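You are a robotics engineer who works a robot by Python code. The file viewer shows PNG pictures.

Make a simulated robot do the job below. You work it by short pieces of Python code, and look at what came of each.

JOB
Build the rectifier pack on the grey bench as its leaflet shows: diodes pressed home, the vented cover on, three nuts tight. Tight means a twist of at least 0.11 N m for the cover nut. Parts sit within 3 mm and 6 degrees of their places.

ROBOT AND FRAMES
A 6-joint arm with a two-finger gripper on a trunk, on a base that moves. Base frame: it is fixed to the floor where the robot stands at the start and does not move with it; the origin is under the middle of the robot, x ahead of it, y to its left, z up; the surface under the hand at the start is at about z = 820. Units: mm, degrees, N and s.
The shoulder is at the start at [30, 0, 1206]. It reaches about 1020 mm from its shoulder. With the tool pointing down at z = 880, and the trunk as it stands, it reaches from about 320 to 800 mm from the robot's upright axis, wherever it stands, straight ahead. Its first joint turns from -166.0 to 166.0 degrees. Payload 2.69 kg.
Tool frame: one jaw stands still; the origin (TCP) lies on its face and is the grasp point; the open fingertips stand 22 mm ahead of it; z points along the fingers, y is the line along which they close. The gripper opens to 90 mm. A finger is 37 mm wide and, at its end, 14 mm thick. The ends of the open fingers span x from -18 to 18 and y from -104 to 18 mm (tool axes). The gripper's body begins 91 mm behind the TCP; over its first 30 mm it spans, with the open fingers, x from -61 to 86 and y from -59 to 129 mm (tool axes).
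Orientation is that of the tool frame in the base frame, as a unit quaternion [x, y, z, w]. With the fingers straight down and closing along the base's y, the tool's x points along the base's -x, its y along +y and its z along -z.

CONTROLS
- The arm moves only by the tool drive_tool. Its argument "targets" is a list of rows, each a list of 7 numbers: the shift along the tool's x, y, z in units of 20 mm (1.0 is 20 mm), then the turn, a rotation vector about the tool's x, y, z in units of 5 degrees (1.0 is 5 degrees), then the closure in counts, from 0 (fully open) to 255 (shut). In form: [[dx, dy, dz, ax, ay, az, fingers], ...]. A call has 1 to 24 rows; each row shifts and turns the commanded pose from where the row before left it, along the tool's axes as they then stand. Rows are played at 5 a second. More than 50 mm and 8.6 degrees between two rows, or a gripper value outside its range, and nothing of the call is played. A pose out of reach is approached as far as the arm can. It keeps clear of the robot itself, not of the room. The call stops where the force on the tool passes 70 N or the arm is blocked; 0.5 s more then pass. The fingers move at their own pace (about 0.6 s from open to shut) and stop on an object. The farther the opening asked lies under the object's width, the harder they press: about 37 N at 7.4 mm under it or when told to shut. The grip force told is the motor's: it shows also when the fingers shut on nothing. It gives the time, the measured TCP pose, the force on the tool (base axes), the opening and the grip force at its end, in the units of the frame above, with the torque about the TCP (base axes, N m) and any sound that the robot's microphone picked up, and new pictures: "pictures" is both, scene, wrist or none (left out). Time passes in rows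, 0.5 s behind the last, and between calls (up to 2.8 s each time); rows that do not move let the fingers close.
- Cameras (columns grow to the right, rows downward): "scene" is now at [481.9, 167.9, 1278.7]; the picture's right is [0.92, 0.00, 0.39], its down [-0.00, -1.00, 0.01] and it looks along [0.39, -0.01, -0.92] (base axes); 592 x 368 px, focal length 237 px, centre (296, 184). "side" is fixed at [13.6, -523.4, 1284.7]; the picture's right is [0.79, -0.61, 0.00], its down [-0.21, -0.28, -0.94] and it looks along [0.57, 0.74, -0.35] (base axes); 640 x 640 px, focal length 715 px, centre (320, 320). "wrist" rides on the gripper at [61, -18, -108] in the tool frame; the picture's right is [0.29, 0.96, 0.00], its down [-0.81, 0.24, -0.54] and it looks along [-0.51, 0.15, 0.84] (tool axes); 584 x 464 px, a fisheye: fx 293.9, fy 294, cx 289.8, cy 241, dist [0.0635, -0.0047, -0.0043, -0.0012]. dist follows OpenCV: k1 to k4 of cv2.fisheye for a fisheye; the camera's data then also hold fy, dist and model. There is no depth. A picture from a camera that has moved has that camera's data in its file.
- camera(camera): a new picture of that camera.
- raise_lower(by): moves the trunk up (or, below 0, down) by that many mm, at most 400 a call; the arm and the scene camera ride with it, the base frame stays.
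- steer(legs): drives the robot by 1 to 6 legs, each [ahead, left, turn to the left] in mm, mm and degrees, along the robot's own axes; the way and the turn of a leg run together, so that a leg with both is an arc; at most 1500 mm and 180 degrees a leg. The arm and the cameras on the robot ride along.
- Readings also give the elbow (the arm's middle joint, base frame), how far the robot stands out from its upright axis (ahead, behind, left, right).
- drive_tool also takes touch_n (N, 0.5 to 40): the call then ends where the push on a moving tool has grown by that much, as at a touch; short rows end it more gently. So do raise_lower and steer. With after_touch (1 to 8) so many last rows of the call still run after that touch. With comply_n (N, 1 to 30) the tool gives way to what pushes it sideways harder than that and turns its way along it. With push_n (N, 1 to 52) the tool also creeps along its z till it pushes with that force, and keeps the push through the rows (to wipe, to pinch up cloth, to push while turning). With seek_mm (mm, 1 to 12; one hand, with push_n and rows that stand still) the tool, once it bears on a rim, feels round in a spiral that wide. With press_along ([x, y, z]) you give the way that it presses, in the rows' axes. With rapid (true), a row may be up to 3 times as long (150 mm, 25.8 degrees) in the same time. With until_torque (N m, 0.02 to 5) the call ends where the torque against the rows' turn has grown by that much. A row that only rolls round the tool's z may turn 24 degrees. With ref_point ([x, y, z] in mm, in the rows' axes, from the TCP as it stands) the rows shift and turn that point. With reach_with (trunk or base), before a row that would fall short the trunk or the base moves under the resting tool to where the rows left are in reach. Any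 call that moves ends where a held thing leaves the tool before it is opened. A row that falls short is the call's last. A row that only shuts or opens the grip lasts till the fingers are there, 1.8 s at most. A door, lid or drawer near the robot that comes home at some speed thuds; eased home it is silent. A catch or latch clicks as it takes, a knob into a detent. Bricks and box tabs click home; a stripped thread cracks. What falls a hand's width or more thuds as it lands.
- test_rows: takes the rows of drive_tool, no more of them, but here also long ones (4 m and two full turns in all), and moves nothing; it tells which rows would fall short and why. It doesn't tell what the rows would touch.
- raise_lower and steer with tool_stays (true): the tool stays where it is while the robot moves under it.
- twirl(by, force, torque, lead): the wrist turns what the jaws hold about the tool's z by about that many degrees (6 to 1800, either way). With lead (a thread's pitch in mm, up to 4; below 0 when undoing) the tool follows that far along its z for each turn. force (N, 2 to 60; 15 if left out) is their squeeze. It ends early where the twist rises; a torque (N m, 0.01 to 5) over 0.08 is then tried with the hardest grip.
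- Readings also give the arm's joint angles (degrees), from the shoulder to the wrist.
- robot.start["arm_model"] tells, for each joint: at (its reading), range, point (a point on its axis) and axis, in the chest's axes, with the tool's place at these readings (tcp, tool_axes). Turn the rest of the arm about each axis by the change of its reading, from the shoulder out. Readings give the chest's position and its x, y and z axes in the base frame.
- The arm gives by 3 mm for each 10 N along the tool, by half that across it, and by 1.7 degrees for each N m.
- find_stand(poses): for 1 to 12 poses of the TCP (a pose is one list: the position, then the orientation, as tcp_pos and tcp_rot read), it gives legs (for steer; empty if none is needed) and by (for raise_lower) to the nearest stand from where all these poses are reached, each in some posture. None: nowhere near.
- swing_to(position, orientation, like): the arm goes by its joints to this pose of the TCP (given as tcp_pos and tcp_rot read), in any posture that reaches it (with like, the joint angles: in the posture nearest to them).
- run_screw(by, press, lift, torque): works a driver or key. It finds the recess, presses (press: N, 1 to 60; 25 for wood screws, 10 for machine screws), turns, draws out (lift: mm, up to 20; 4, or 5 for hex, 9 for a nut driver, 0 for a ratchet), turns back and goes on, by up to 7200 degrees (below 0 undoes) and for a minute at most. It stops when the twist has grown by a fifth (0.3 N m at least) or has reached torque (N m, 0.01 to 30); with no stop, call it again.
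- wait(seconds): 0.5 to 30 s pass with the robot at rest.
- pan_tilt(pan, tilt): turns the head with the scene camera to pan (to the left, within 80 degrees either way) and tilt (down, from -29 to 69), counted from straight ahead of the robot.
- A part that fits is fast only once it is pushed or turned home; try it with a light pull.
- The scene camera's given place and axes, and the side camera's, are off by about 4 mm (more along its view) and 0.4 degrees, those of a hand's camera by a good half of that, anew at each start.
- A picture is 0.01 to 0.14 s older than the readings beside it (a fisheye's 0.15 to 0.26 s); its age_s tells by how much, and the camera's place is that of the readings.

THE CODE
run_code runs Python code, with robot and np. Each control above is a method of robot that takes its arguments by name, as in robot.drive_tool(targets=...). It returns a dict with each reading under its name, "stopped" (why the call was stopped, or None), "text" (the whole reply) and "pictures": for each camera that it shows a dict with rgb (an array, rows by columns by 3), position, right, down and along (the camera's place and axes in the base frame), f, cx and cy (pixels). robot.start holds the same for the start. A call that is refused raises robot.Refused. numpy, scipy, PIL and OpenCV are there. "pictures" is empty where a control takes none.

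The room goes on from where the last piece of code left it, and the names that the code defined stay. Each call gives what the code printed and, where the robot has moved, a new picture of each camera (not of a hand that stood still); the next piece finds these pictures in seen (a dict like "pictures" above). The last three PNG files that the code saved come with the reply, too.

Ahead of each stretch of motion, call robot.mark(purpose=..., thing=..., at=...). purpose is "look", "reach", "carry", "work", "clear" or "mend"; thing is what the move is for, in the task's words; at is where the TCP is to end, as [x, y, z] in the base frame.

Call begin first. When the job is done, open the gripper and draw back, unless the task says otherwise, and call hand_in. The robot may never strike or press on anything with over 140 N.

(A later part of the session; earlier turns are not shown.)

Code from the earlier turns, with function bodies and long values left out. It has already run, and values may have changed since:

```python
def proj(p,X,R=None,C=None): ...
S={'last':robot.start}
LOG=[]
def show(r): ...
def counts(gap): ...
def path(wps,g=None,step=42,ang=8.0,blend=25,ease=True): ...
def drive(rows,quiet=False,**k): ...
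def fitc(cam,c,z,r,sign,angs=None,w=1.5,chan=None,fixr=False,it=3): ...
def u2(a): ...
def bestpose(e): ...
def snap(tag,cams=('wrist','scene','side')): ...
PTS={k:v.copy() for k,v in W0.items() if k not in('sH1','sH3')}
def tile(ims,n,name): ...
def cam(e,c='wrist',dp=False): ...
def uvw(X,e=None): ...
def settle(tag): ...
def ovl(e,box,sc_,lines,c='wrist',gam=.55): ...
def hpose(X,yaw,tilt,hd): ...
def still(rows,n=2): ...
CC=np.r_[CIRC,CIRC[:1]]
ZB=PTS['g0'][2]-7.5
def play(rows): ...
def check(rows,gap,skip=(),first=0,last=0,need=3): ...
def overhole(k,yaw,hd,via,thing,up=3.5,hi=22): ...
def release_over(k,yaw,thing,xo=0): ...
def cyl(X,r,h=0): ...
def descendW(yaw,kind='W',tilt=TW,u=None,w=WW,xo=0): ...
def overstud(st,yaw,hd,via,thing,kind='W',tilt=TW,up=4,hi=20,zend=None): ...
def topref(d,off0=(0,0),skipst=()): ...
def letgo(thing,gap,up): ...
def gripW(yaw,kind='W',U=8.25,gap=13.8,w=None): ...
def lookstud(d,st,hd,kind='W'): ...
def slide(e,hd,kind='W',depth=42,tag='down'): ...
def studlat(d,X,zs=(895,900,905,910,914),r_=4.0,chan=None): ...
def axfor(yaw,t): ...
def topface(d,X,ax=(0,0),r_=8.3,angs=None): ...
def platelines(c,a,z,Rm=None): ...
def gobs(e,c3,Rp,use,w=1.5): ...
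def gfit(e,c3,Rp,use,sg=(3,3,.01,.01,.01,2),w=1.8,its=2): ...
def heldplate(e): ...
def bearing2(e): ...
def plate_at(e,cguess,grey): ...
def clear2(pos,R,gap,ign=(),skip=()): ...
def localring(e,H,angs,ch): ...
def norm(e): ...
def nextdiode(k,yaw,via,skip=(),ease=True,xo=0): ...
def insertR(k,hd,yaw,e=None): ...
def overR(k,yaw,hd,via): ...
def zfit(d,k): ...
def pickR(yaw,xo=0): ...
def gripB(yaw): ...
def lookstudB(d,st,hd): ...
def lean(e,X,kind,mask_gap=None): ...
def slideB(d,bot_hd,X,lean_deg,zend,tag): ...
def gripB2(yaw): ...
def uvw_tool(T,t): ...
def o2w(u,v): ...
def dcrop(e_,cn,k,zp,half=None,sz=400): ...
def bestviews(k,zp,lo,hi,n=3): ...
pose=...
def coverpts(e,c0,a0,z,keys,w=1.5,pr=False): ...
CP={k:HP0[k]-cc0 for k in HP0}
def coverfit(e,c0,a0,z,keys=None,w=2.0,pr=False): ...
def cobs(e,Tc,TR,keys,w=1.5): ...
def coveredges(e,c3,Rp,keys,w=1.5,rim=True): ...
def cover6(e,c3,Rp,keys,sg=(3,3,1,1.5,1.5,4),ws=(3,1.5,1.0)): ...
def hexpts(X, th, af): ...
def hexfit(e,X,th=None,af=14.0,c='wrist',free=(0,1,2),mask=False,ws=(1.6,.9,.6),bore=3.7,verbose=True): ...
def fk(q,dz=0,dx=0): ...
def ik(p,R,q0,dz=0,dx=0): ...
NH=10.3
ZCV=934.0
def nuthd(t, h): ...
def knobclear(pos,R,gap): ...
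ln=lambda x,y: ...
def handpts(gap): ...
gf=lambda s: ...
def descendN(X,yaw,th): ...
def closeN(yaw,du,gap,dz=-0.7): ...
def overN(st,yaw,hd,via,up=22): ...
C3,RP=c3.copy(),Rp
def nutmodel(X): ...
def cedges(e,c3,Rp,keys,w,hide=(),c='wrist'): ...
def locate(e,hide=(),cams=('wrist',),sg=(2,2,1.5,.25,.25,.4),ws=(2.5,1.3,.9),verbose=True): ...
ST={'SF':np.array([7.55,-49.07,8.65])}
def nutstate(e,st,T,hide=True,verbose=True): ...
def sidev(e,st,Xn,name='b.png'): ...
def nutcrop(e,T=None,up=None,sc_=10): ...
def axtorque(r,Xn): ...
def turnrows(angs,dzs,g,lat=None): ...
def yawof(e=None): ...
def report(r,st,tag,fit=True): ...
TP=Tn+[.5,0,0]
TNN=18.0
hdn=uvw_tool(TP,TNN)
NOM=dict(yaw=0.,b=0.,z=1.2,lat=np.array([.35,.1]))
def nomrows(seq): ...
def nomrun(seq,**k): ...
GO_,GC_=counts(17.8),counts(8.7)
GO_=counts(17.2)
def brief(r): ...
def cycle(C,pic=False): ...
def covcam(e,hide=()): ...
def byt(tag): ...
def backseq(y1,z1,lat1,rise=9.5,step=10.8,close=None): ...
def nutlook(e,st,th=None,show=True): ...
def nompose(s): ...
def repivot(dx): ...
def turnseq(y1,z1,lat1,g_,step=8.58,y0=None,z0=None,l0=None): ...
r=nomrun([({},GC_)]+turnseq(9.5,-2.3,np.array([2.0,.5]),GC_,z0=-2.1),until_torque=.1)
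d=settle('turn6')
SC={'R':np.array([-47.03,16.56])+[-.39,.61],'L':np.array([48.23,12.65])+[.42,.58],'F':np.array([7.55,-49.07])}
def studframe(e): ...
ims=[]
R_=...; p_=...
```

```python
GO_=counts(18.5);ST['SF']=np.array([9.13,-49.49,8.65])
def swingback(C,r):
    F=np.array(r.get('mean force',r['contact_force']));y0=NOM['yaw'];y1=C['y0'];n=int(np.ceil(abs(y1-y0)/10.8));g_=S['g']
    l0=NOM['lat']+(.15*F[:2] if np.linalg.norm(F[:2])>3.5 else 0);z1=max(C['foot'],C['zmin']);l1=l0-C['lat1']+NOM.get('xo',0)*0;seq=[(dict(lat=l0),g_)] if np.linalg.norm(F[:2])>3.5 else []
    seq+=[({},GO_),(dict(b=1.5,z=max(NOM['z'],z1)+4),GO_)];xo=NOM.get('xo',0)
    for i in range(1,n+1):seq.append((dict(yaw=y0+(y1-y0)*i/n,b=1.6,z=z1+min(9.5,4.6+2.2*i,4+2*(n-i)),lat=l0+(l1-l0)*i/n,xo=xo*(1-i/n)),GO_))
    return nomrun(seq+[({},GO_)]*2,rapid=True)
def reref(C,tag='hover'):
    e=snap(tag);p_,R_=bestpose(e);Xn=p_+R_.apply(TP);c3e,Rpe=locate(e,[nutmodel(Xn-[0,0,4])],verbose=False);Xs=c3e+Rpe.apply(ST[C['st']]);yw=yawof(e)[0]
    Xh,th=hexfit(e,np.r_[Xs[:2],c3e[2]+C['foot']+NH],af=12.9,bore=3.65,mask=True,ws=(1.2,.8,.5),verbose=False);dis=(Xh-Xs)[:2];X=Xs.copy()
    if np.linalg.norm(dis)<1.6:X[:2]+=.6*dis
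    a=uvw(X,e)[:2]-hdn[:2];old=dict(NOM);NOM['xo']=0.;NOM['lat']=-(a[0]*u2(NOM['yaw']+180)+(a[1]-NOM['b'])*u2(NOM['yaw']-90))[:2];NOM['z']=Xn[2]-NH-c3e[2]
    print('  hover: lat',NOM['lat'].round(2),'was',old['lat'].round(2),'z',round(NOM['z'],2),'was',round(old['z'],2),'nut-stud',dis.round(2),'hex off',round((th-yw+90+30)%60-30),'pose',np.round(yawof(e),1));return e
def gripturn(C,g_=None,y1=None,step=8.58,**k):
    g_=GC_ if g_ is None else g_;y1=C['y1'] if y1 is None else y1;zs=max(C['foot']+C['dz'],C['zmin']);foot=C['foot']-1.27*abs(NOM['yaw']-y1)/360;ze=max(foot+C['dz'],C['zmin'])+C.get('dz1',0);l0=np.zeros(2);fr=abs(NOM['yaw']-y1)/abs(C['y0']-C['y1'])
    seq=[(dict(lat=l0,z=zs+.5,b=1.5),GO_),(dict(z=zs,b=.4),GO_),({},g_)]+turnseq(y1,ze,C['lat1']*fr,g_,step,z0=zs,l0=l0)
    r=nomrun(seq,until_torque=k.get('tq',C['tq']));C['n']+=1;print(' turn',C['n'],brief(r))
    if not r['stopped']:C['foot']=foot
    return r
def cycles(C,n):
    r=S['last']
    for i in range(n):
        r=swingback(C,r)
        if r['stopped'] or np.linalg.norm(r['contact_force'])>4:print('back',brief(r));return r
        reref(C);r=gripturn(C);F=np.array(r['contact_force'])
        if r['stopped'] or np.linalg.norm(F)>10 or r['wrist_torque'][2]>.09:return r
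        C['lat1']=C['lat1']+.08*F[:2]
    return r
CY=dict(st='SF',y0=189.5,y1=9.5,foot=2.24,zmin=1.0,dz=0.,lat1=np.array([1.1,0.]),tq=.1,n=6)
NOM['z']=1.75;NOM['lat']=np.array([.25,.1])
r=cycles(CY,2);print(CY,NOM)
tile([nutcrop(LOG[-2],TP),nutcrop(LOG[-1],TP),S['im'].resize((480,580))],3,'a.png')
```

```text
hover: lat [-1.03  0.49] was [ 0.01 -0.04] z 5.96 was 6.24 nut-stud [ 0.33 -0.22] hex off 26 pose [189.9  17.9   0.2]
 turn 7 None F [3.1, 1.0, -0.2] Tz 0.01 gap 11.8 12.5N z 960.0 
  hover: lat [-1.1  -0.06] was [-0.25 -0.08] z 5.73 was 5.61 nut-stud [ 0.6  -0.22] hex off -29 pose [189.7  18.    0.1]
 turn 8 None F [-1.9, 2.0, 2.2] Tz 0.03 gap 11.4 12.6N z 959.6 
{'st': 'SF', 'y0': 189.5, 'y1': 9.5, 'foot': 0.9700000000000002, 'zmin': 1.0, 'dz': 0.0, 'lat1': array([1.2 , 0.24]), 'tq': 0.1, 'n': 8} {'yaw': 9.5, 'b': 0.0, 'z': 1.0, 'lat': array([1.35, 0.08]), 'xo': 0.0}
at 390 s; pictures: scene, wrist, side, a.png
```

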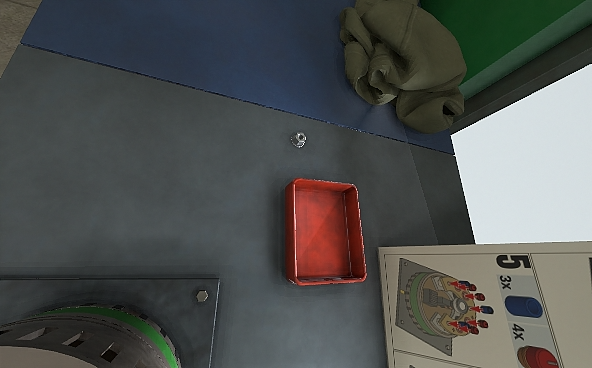

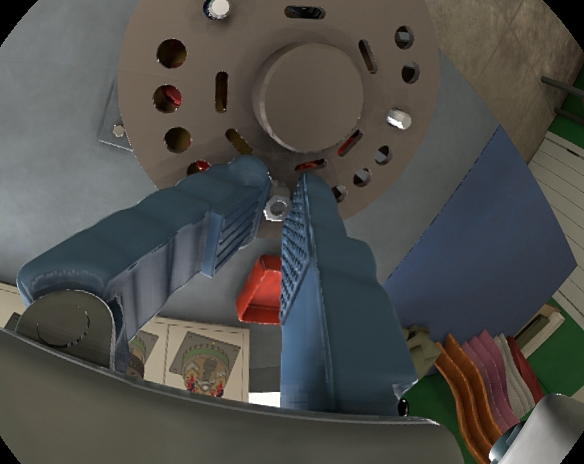

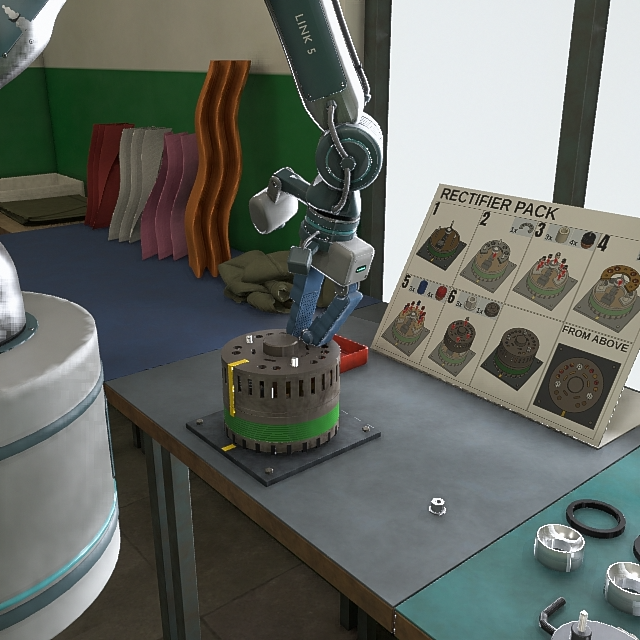

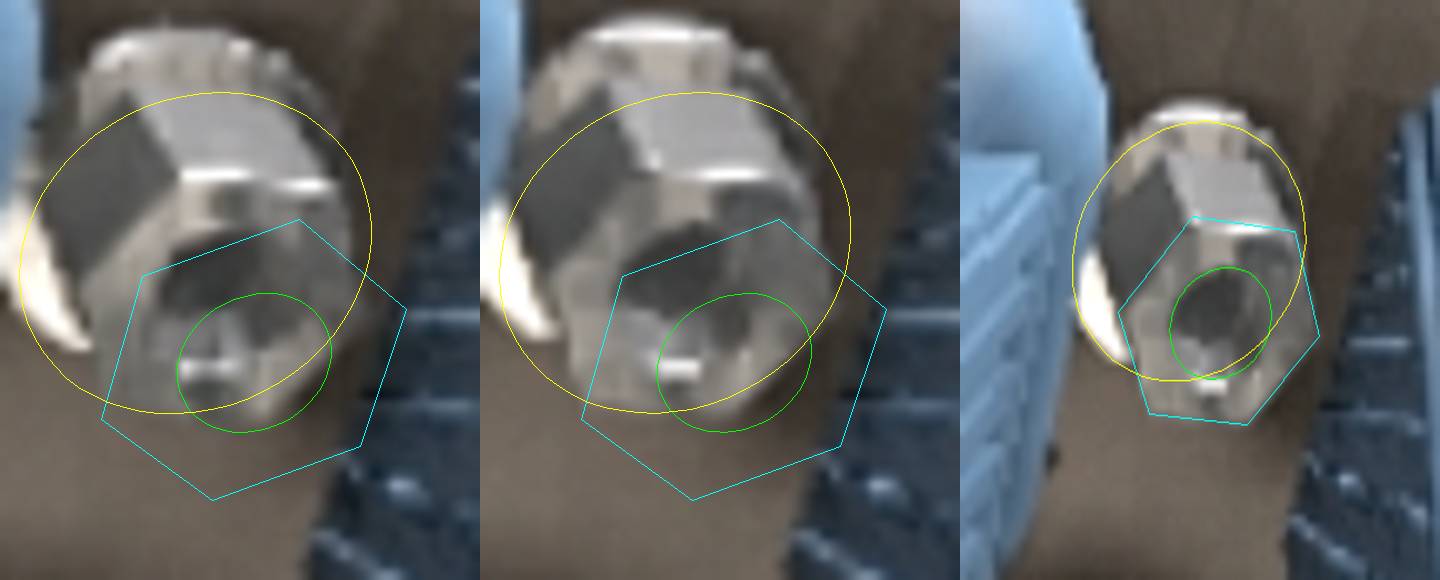

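```python
GC_=counts(7.3);CY['tq']=.09
r=cycles(CY,2);print(CY,NOM);print(r['text'])
d=settle('seat');print(S['last']['text'].split('\n')[3:8]);print(yawof(d));tile([nutcrop(LOG[-2],TP),nutcrop(d),nutcrop(d,TP)],3,'a.png')
```

```text
hover: lat [ 0.96 -0.54] was [ 0.15 -0.16] z 5.57 was 5.0 nut-stud [ 0.46 -0.15] hex off -28 pose [189.8  18.1   0.2]
 turn 9 stopped in row 7: the torque grew by the amount asked; the c F [0.0, 1.3, -0.2] Tz -0.07 gap 11.8 20.6N z 958.9 
{'st': 'SF', 'y0': 189.5, 'y1': 9.5, 'foot': 0.9700000000000002, 'zmin': 1.0, 'dz': 0.0, 'lat1': array([1.2 , 0.24]), 'tq': 0.09, 'n': 9} {'yaw': 189.5, 'b': 1.6, 'z': np.float64(5.571552880476361), 'lat': array([ 0.96, -0.54]), 'xo': 0.0}
t: 397.0
tcp_pos: [535.4, 176.2, 958.9]
tcp_rot: [0.984, -0.083, -0.013, 0.157]
contact_force: [0.0, 1.3, -0.2]
wrist_torque: [0.0, -0.04, -0.07]
finger_gap: 11.8
grasp_force: 20.6
joint angles: [-5.3, 33.4, 0.0, 125.8, -36.1, 30.5, -132.1]
elbow: [375.5, 232.1, 1524.5]
joints allow a turn about the tool's z of: [300.0, -40.0]
trunk travel left (down, up): [-275.0, 265.0]
robot x, y, heading: [90.2, 211.7, -0.0]
stands out: [540.0, 270.0, 270.0, 270.0]
chest position: [93.5, 210.6, 1206.6]
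chest axes: [[1.0, -0.0002, -0.0027], [0.0002, 1.0, -0.0005], [0.0027, 0.0005, 1.0]]
head pan, tilt: [-22.8, 0.5]
stopped in row 7: the torque grew by the amount asked; the commanded pose is now the measured one
['contact_force: [-0.2, 2.4, 0.4]', 'mean force: [-0.21, 1.68, 0.74]', 'wrist_torque: [-0.02, -0.04, -0.01]', 'finger_gap: 11.8', 'grasp_force: 21.5']
(np.float64(170.23806609872298), np.float64(18.111444981721032), np.float64(-0.15095771828996765))
at 398 s; pictures: scene, wrist, side, a.png
```

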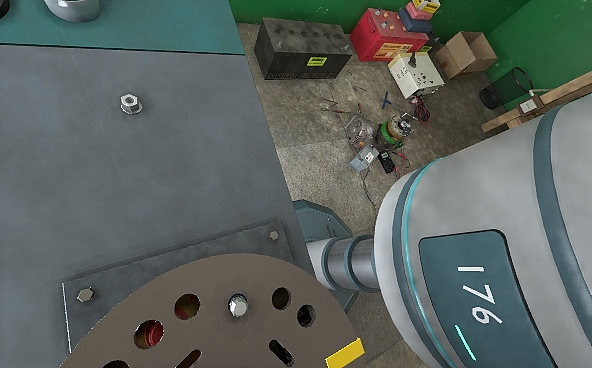

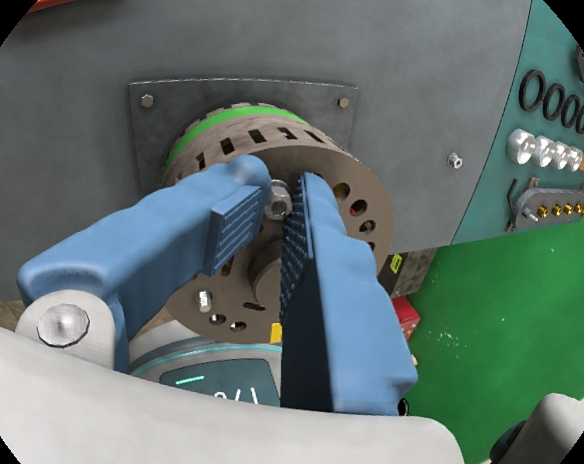

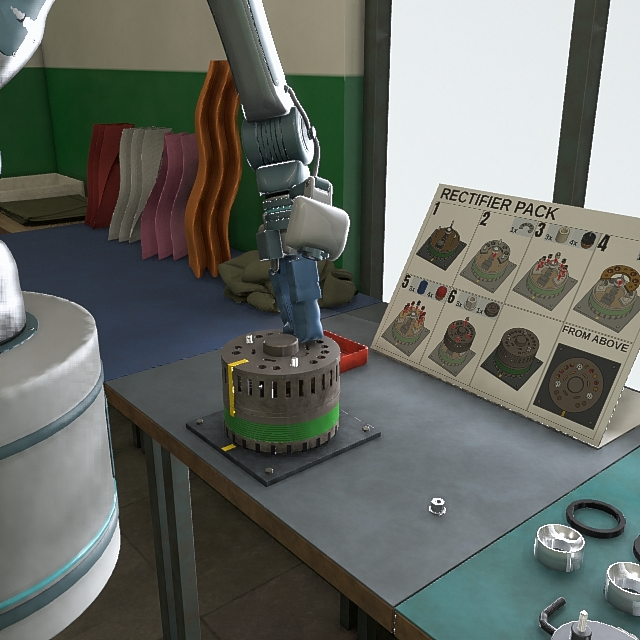

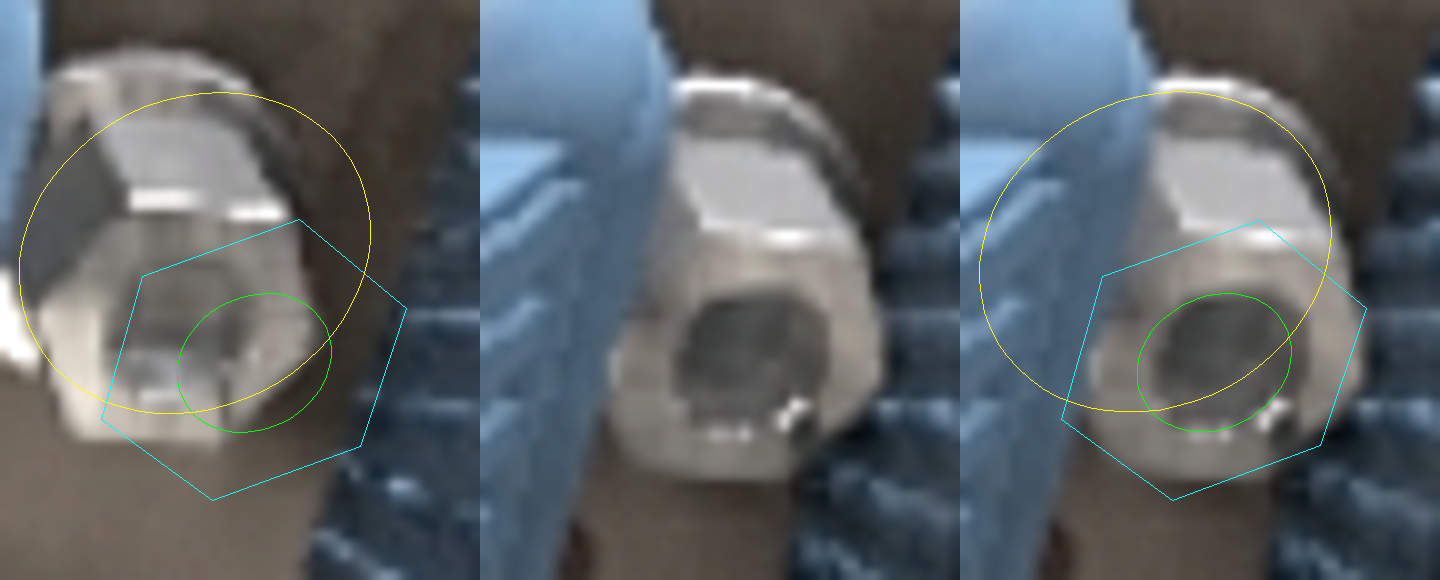

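```python
def sync(e,st):
    p_,R_=bestpose(e);Xn=p_+R_.apply(TP);c3e,Rpe=locate(e,[nutmodel(Xn)],verbose=False);F=np.array(S['last'].get('mean force',S['last']['contact_force']));y=yawof(e)[0];y+=360*round((NOM['yaw']-y)/360)
    NOM.update(yaw=y,b=0.,xo=0.,lat=-.15*F[:2],z=Xn[2]-NH-c3e[2]);print('  sync',NOM)
sync(d,'SF');nutlook(d,'SF',th=yawof(d)[0]-60)
assert NOM['z']>.2
r=nomrun(turnseq(NOM['yaw']-66,max(NOM['z'],1.0),np.array([.3,.1]),GC_,step=3.)+[({},GC_)]*2,until_torque=.1);print(brief(r),r['wrist_torque'],yawof())
```

```text
sync {'yaw': np.float64(170.23806609872298), 'b': 0.0, 'z': np.float64(0.8775067039317719), 'lat': array([ 0.03, -0.25]), 'xo': 0.0}
  nut foot over cover 0.58 miss 0.21 | hand foot 0.88 | stud in hand [ 0.07 -0.85] | hex off -29.0
stopped in row 3: the torque grew by the amount asked; the c F [2.0, 1.7, -0.3] Tz -0.04 gap 11.8 21.3N z 959.1  [0.01, 0.0, -0.04] (np.float64(167.67935675819393), np.float64(18.167542904205636), np.float64(-0.005955795094134697))
at 398 s; pictures: scene, wrist, side
```

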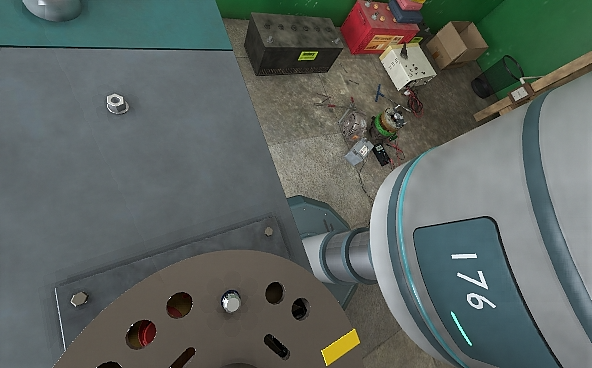

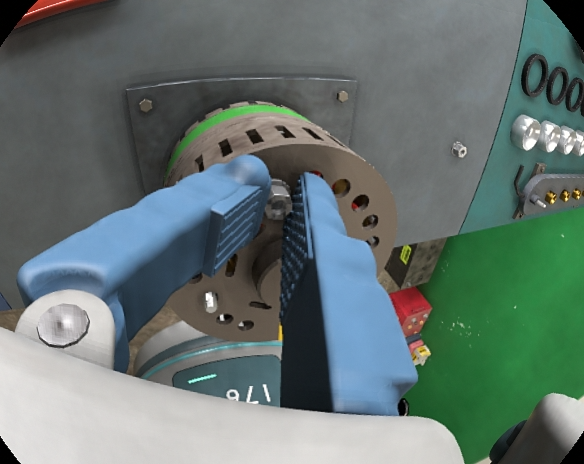

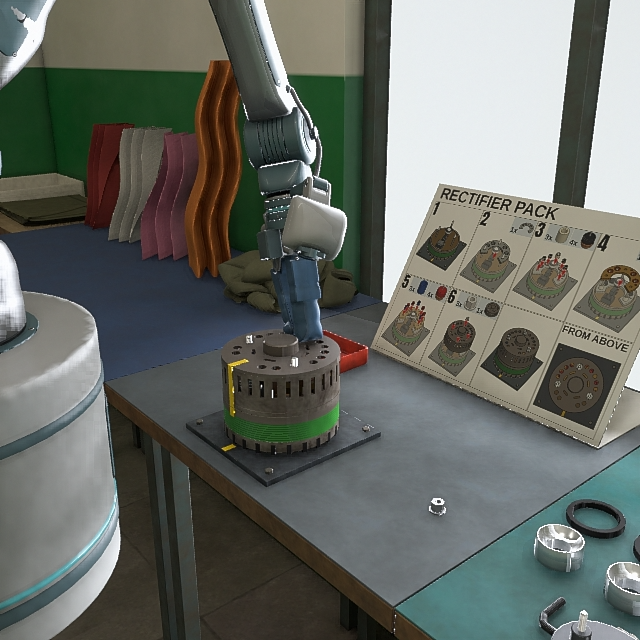

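```python
d=snap('x');sync(d,'SF')
def nudge(a,g_=None,n=2,waits=2):
    g_=S['g'] if g_ is None else g_
    r=nomrun(turnseq(NOM['yaw']-a,NOM['z']-a*1.25/360*0,NOM['lat'],g_,step=a/n+1e-6)+[({},g_)]*2);p,R=pose();T=[axtorque(r,p+R.apply(TP+[0,.8,0]))]
    print('yaw',round(yawof()[0],1),'cmd',round(NOM['yaw'],1),brief(r),'about the stud',np.round(T,3));return r,T[0]
r,T=nudge(3)
```

```text
sync {'yaw': np.float64(167.73243115752234), 'b': 0.0, 'z': np.float64(1.225631278801643), 'lat': array([-0.3 , -0.26]), 'xo': 0.0}
yaw 165.2 cmd 164.7 None F [0.22, 2.04, 0.47] Tz 0.11 gap 11.8 21.2N z 959.2  about the stud [0.11]
at 399 s; pictures: scene, wrist, side
```

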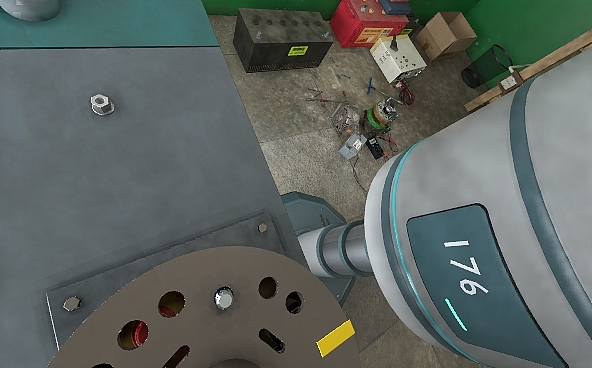

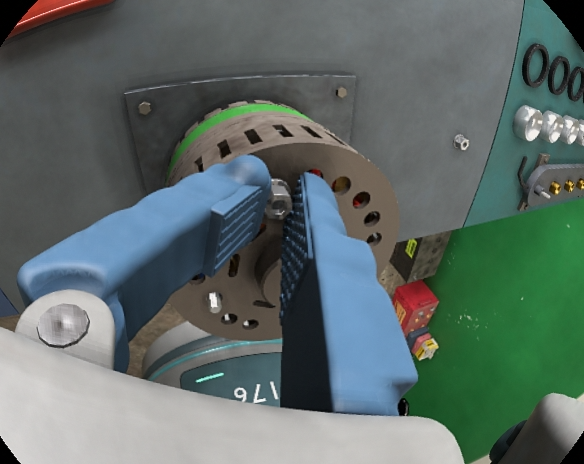

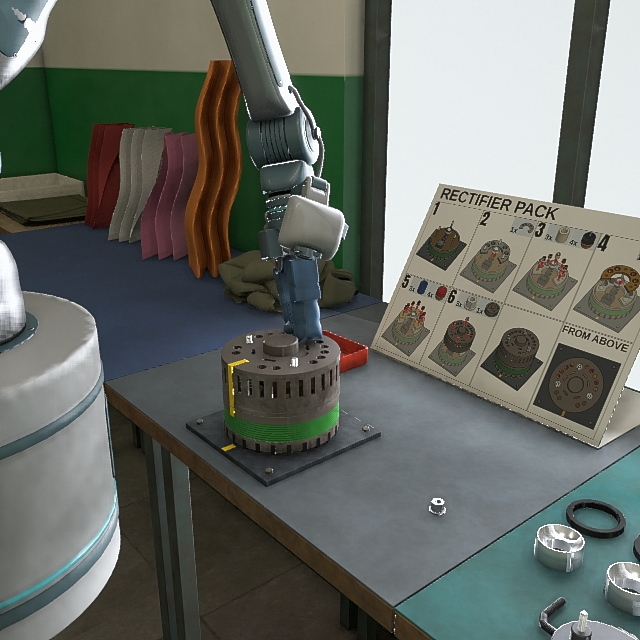

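```python
for i in range(4):
    r,T=nudge(6,n=3)
    if T>=.17 or r['stopped'] or 'heard' in r['text']:break
d=snap('tight');nutlook(d,'SF',th=yawof(d)[0]-60);tile([nutcrop(byt('seat')),nutcrop(d),nutcrop(d,TP)],3,'a.png')
```

```text
yaw 159.3 cmd 158.7 None F [0.38, 1.91, -0.06] Tz 0.12 gap 11.8 21.1N z 959.0  about the stud [0.12]
yaw 153.4 cmd 152.7 None F [-0.97, 1.47, -0.04] Tz 0.16 gap 11.8 21.9N z 959.2  about the stud [0.16]
yaw 147.1 cmd 146.7 None F [-0.36, 1.25, 0.91] Tz 0.11 gap 12.0 23.4N z 959.7  about the stud [0.11]
yaw 141.3 cmd 140.7 None F [-0.69, 2.02, 3.7] Tz 0.17 gap 12.5 24.1N z 959.9  about the stud [0.17]
  nut foot over cover 1.09 miss 0.2 | hand foot 1.9 | stud in hand [ 0.51 -0.25] | hex off 4.3
at 404 s; pictures: scene, wrist, side, a.png
```

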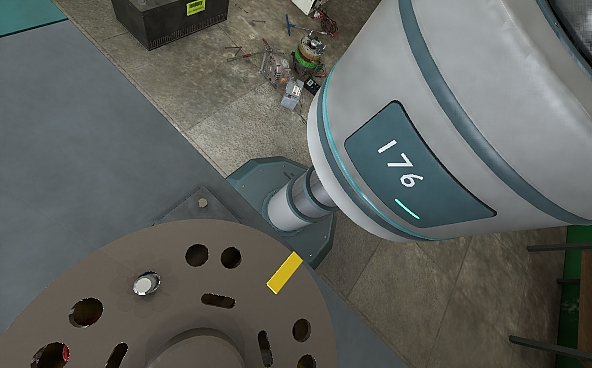

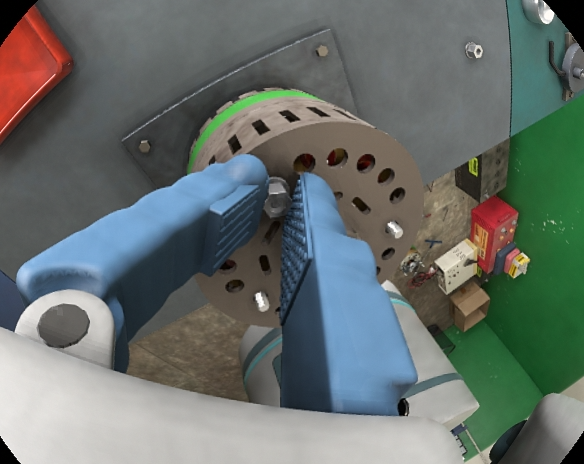

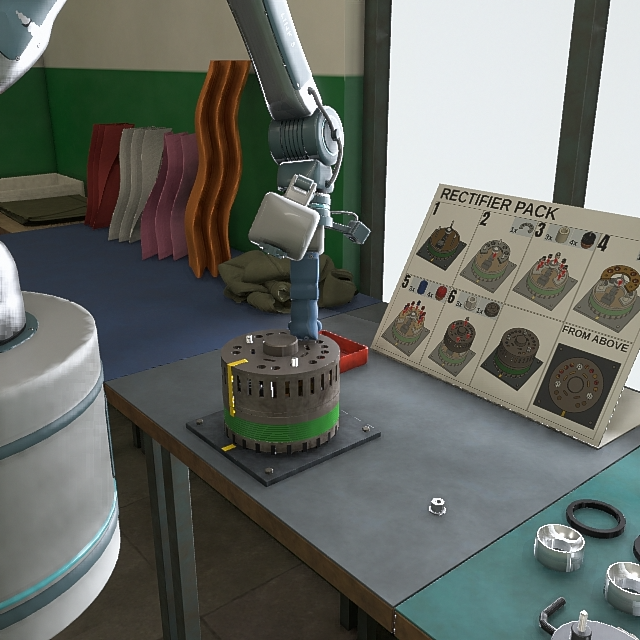

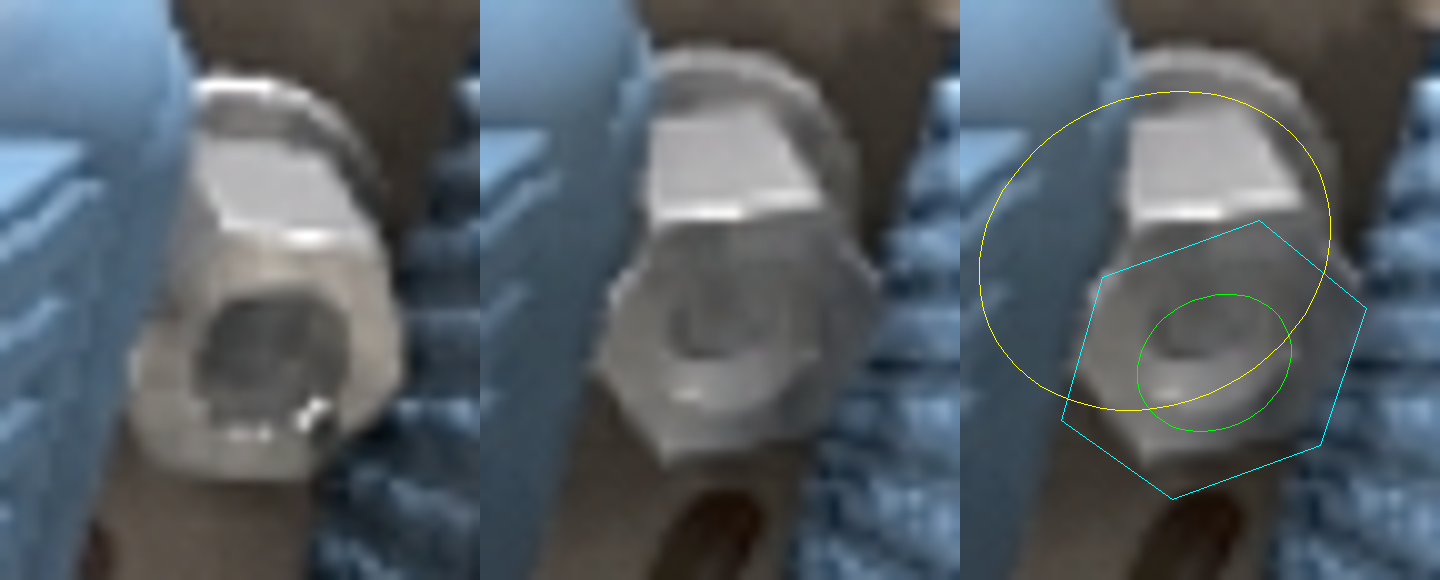

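```python
def hexangle(e,st,foot=0.3,mask=True):
    p_,R_=bestpose(e);Xn=p_+R_.apply(TP);c3e,Rpe=locate(e,[nutmodel(Xn)],verbose=False);Xs=c3e+Rpe.apply(ST[st]);X0=np.r_[Xs[:2],c3e[2]+foot+NH]
    Xh,th=hexfit(e,X0,af=12.9,bore=3.65,mask=mask,ws=(1.2,.7,.5),verbose=False);print(e['tag'],'yaw',round(yawof(e)[0],1),'hex',round(th%60,1),'grip yaw mod 60',round((th+120)%60,1),'nut-stud',(Xh-X0)[:2].round(2),'hand foot',round(Xn[2]-NH-c3e[2],2),'nut in hand',(uvw(Xh,e)[:2]-hdn[:2]).round(2))
    S['im']=ovl(e,(248,166,300,226),8,[hexpts(Xh,th,12.9),Xh+3.65*CC],gam=.8);return Xh,th
ims=[]
for tag in('hover','seat','x','tight'):hexangle(byt(tag),'SF',mask=False);ims.append(S['im'])
tile(ims,4,'a.png')
```

```text
hover yaw 189.8 hex 13.8 grip yaw mod 60 13.8 nut-stud [ 0.12 -0.51] hand foot 5.57 nut in hand [-1.08  1.9 ]
seat yaw 170.2 hex 45.2 grip yaw mod 60 45.2 nut-stud [-0.02  0.03] hand foot 0.88 nut in hand [ 0.04 -0.83]
x yaw 167.7 hex 41.4 grip yaw mod 60 41.4 nut-stud [-0.29 -0.13] hand foot 1.23 nut in hand [-0.09 -0.95]
tight yaw 141.3 hex 37.8 grip yaw mod 60 37.8 nut-stud [-0.35 -0.54] hand foot 1.9 nut in hand [ 0.58 -0.89]
at 404 s; pictures: a.png
```

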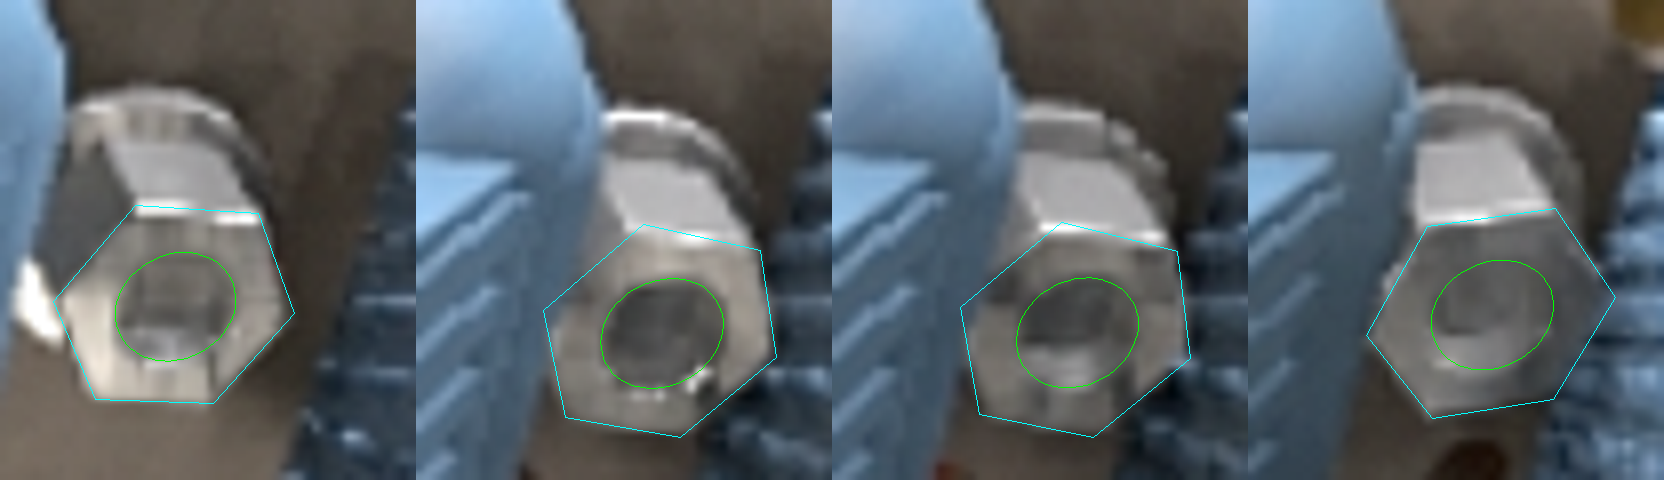

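```python
sync(d,'SF');NOM['z']-=3.7*.3;GH_=counts(4.8);gm=counts(16.5);y0=NOM['yaw']
seq=[({},gm),(dict(yaw=y0+8,b=.6,z=1.4,lat=np.zeros(2)),gm),(dict(yaw=157.,b=.3,z=1.0),gm),(dict(z=.7,b=-.6),gm),({},GH_),({},GH_),({},GH_)]
seq[0]=(dict(z=1.5),S['g']);seq.insert(1,({},gm))
r=nomrun(seq);print(brief(r),r['wrist_torque'])
d=snap('hardgrip');hexangle(d,'SF',mask=False);tile([nutcrop(byt('seat')),nutcrop(d),nutcrop(d,TP)],3,'a.png')
```

```text
sync {'yaw': np.float64(141.2680668768346), 'b': 0.0, 'z': np.float64(1.9046813548332011), 'lat': array([ 0.1, -0.3]), 'xo': 0.0}
None F [-0.39, -0.37, 0.01] Tz 0.06 gap 10.9 36.9N z 961.0  [-0.05, 0.04, 0.06]
hardgrip yaw 156.6 hex 40.9 grip yaw mod 60 40.9 nut-stud [-0.24 -0.53] hand foot 1.2 nut in hand [-0.1  -1.47]
at 406 s; pictures: scene, wrist, side, a.png
```

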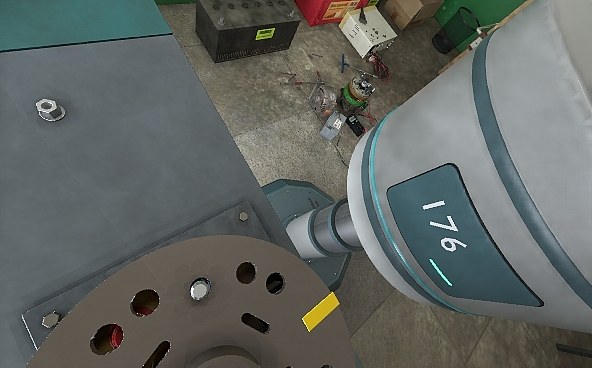

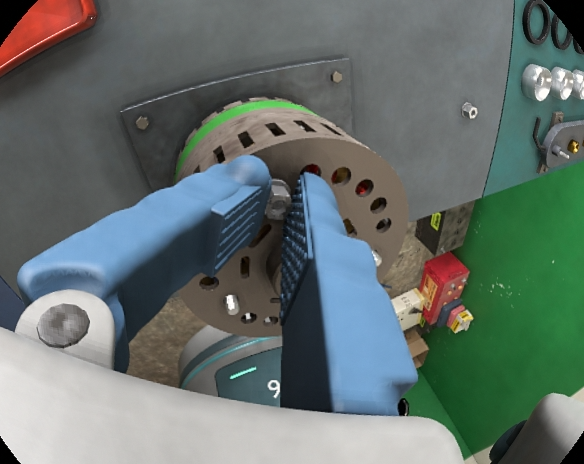

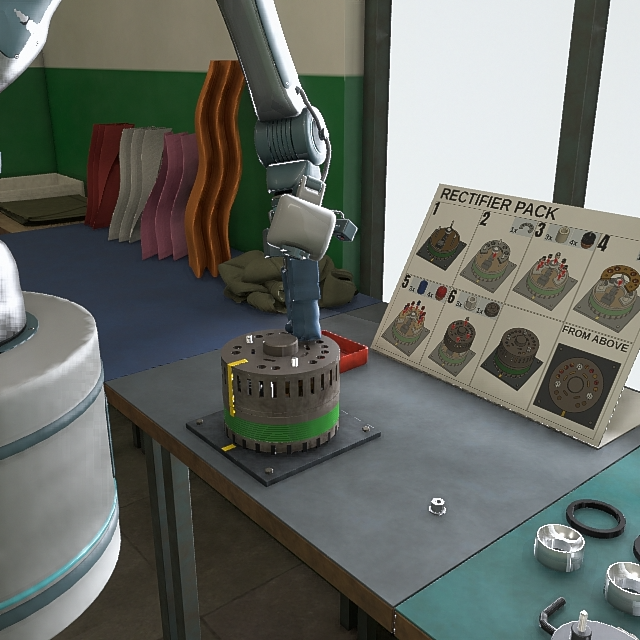

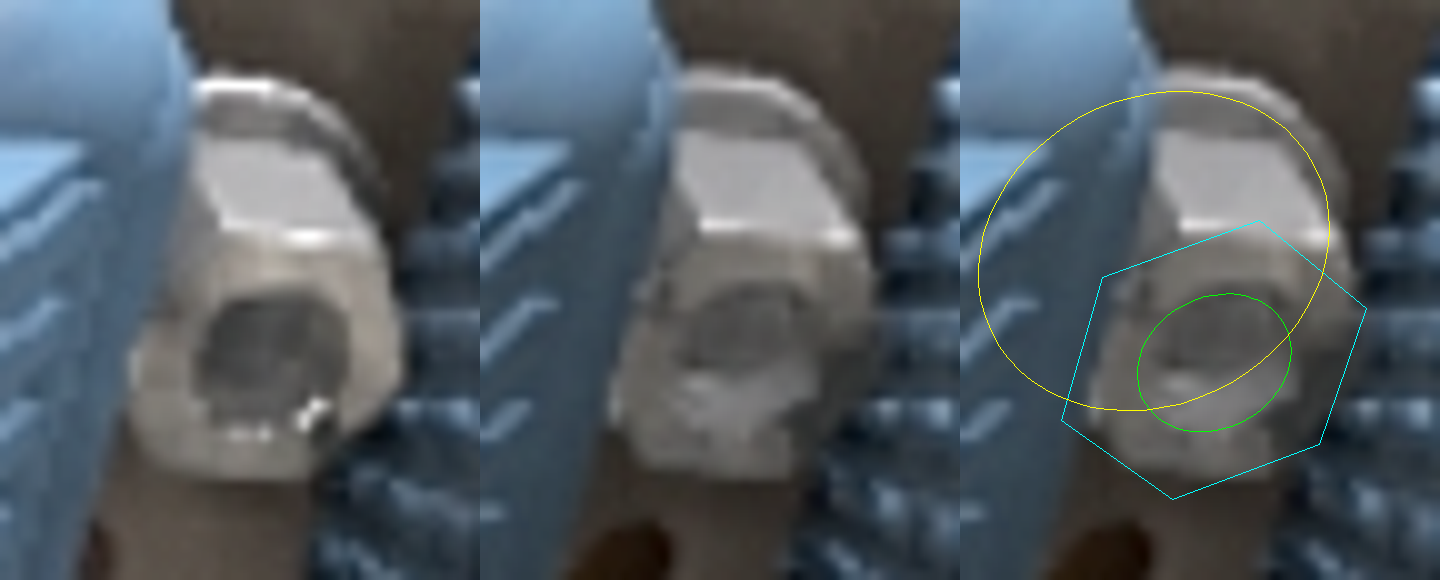

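```python
BG=-.7
def turnseq(y1,z1,lat1,g_,step=8.58,y0=None,z0=None,l0=None):
    y0=NOM['yaw'] if y0 is None else y0;n=int(np.ceil(abs(y1-y0)/step));z0=NOM['z'] if z0 is None else z0;l0=NOM['lat'] if l0 is None else l0
    return [(dict(yaw=y0+(y1-y0)*i/n,b=BG,z=z0+(z1-z0)*i/n,lat=l0+(lat1-l0)*i/n),g_) for i in range(1,n+1)]
def nudge(a,dz=0,n=2):
    g_=S['g'];r=nomrun(turnseq(NOM['yaw']-a,NOM['z']+dz,NOM['lat'],g_,step=a/n+1e-6)+[({},g_)]*2);p,R=pose();T=axtorque(r,p+R.apply(TP+[0,.8,0]))
    print('yaw',round(yawof()[0],1),'cmd',round(NOM['yaw'],1),brief(r),'about the stud',round(T,3));return r,T
ims=[nutcrop(d,sc_=7)];Ts=[]
for i in range(4):
    r,T=nudge(5,-.3 if i<2 else 0);Ts.append(T);d=snap('tighten');ims.append(nutcrop(d,sc_=7))
    if T>=.21 or r['stopped'] or 'heard' in r['text'] or r['finger_gap']>11.7:break
tile(ims,5,'a.png')
```

```text
yaw 152.2 cmd 152.0 None F [2.02, -0.93, 0.56] Tz 0.2 gap 10.9 37.1N z 961.1  about the stud 0.206
yaw 147.2 cmd 147.0 None F [1.53, -1.07, 2.65] Tz 0.28 gap 10.9 36.8N z 961.1  about the stud 0.285
at 408 s; pictures: scene, wrist, side, a.png
```

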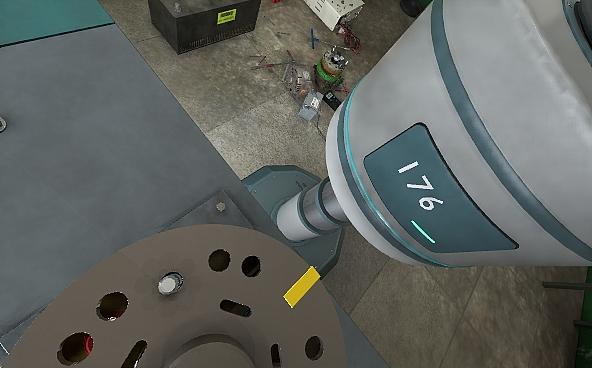

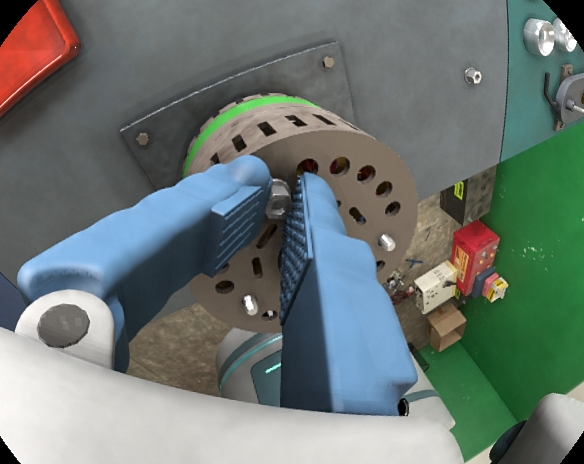

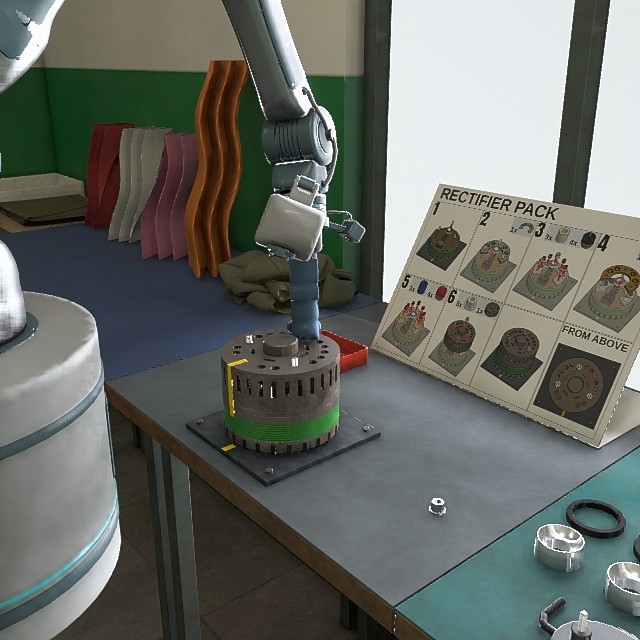

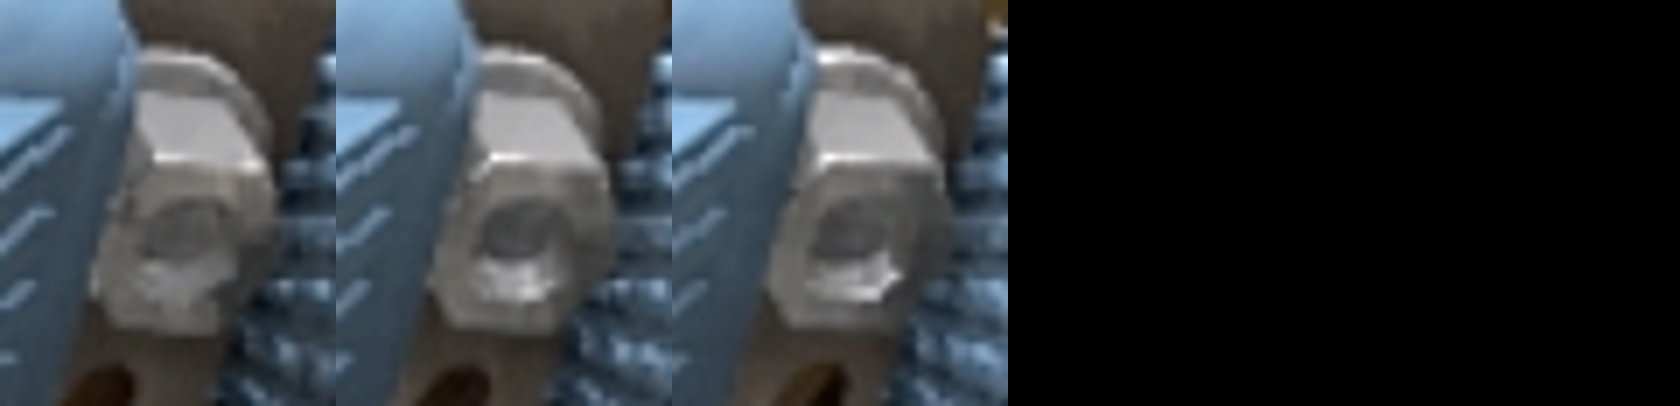

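```python
print([l for l in r['text'].split('\n')][-3:])
def jpath(st,ys,dz,z=3):
    q=np.array([5,27,135,0,19,-90.]);out={}
    for seq in(np.arange(90,max(ys)+1,5),np.arange(90,min(ys)-1,-5)):
        q=np.array([0,30,125,0,35,-90.])
        for y in seq:
            p_,R_=hpose(np.r_[PTS[st][:2],ZCV+NH+z],y,TNN,hdn);q=ik(p_,R_,q,dz)
            if y in ys:out[int(y)]=q.round().astype(int).tolist()
    return out
for dz in(-120,0,80,160,240):
    print('dz',dz)
    for st,ys in(('SR',[90,0,-30,-60,-75,-90,-105]),('SL',[95,180,210,230,250,260,275])):
        T=jpath(st,ys,dz);print('  ',st,' '.join(f'{y}:{T[y][2:]}' for y in ys))
```

```text
['chest position: [93.4, 210.3, 1204.4]', 'chest axes: [[1.0, -0.0002, -0.003], [0.0002, 1.0, 0.0], [0.003, 0.0, 1.0]]', 'head pan, tilt: [-22.8, 0.5]']
dz -120
   SR 90:[122, -4, 56, -99] 0:[130, 23, 46, -42] -30:[136, 31, 36, -21] -60:[141, 35, 25, 6] -75:[143, 32, 20, 25] -90:[144, 21, 15, 53] -105:[145, -1, 13, 92]
   SL 95:[125, -1, 56, -93] 180:[135, -27, 41, -146] 210:[141, -35, 31, -169] 230:[144, -36, 24, -188] 250:[146, -28, 17, -218] 260:[147, -17, 14, -240] 275:[147, 7, 13, -282]
dz 0
   SR 90:[124, -6, 40, -97] 0:[132, 35, 29, -57] -30:[138, 58, 21, -51] -60:[144, 95, 14, -57] -75:[146, 121, 12, -66] -90:[147, 151, 11, -78] -105:[147, 181, 11, -90]
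   SL 95:[127, -2, 38, -92] 180:[137, -46, 25, -124] 210:[143, -77, 18, -123] 230:[147, -107, 14, -115] 250:[149, -143, 13, -102] 260:[149, -161, 13, -96] 275:[150, -188, 13, -88]
dz 80
   SR 90:[123, -7, 30, -95] 0:[130, 50, 22, -73] -30:[136, 88, 18, -83] -60:[141, 133, 20, -96] -75:[143, 151, 22, -97] -90:[145, 166, 24, -94] -105:[145, 181, 24, -90]
   SL 95:[125, -2, 29, -91] 180:[135, -70, 19, -98] 210:[141, -115, 19, -83] 230:[144, -141, 22, -79] 250:[146, -162, 25, -82] 260:[147, -171, 26, -86] 275:[147, -184, 26, -92]
dz 160
   SR 90:[118, -9, 23, -93] 0:[126, 69, 18, -93] -30:[131, 113, 20, -109] -60:[136, 146, 27, -111] -75:[138, 159, 30, -106] -90:[139, 170, 33, -98] -105:[140, 180, 34, -90]
   SL 95:[120, -3, 22, -91] 180:[130, -95, 18, -72] 210:[136, -134, 24, -63] 230:[139, -152, 30, -67] 250:[141, -166, 34, -77] 260:[141, -173, 36, -83] 275:[142, -183, 36, -93]
dz 240
   SR 90:[112, -12, 19, -90] 0:[119, 85, 16, -110] -30:[124, 125, 22, -122] -60:[129, 151, 31, -117] -75:[130, 162, 35, -109] -90:[131, 171, 38, -100] -105:[132, 180, 39, -90]
   SL 95:[114, -4, 17, -90] 180:[123, -111, 19, -55] 210:[128, -141, 28, -55] 230:[131, -156, 35, -63] 250:[133, -168, 40, -75] 260:[133, -174, 41, -82] 275:[134, -183, 41, -93]
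at 408 s; pictures: none, as the robot has not moved
```

```python
p,R=pose();robot.mark(purpose='clear',thing='nut',at=[float(x) for x in p+[0,0,66]])
go_=counts(17.0);r=nomrun([({},go_),(dict(b=.6,z=NOM['z']+6),go_)]);print(brief(r))
assert r['finger_gap']>15.5 and np.linalg.norm(r['contact_force'])<3
r=robot.raise_lower(by=60);S['last']=r;show(r)
S['more']['nutSF']=(PTS['SF'][:2],8.8,ZCV,945.5)
d=snap('afterSF');cc=proj(cam(d,'side'),PTS['SF'])[0].astype(int);bx=(cc[0]-20,cc[1]-14,cc[0]+20,cc[1]+18)
tile([ovl(d,bx,16,[],c='side',gam=.9),ovl(d,bx,16,[np.r_[PTS['SF'][:2],C3[2]]+8.8*CC,hexpts(np.r_[PTS['SF'][:2],C3[2]+NH],30,12.9)],c='side',gam=.9)],2,'b.png')
GNo=16.0;yaw=115;pg,Rg=hpose(np.r_[PTS['N1'][:2],ZB],yaw,TNN,(0,2.8+1.6,24.5));p,R=pose()
wp=[(np.r_[pg[:2]+[0,110],p[2]-25],Rg),(pg+[0,8,60],Rg),(pg+[0,0,14],Rg)]
rows=still(path(wp,counts(17.0),step=40,blend=30));check(rows,17,['N1'],need=8)
robot.mark(purpose='reach',thing='nut',at=[float(x) for x in pg]);r=drive(rows,quiet=True);print(brief(r))
d=snap('preN1');X,th=hexfit(d,PTS['N1'],th=55,af=12.9,bore=3.65,mask=True,ws=(2,1,.6));S['im'].save('a.png');print(uvw(X),np.round(yawof(d),1))
```

```text
None F [-0.8, -0.1, 0.0] Tz 0.01 gap 17.3 0.0N z 964.6 
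{'stopped': None, 't': 410.7, 'tcp_pos': [533.1, 177.4, 1024.0], 'tcp_rot': [0.946, -0.284, -0.046, 0.152], 'contact_force': [-0.1, -1.0, -1.4], 'wrist_torque': [0.0, 0.0, -0.01], 'finger_gap': 17.3, 'grasp_force': 0.1, 'joint angles': [-3.7, 34.5, 0.0, 121.3, -24.0, 37.9, -122.1]}
rows 12 least clearance (47.1, 'nutSF', 1) every row is in reach
None F [-0.21, 0.12, -0.02] Tz -0.01 gap 17.3 0.1N z 855.1 
hex [521.82 -76.64 827.64] th 54.6 af 12.9 bore 3.65 n 43 res 0.07
[-1.71  4.15 27.8 ] [115.1  17.7  -0.1]
at 414 s; pictures: scene, wrist, side, b.png, a.png
```

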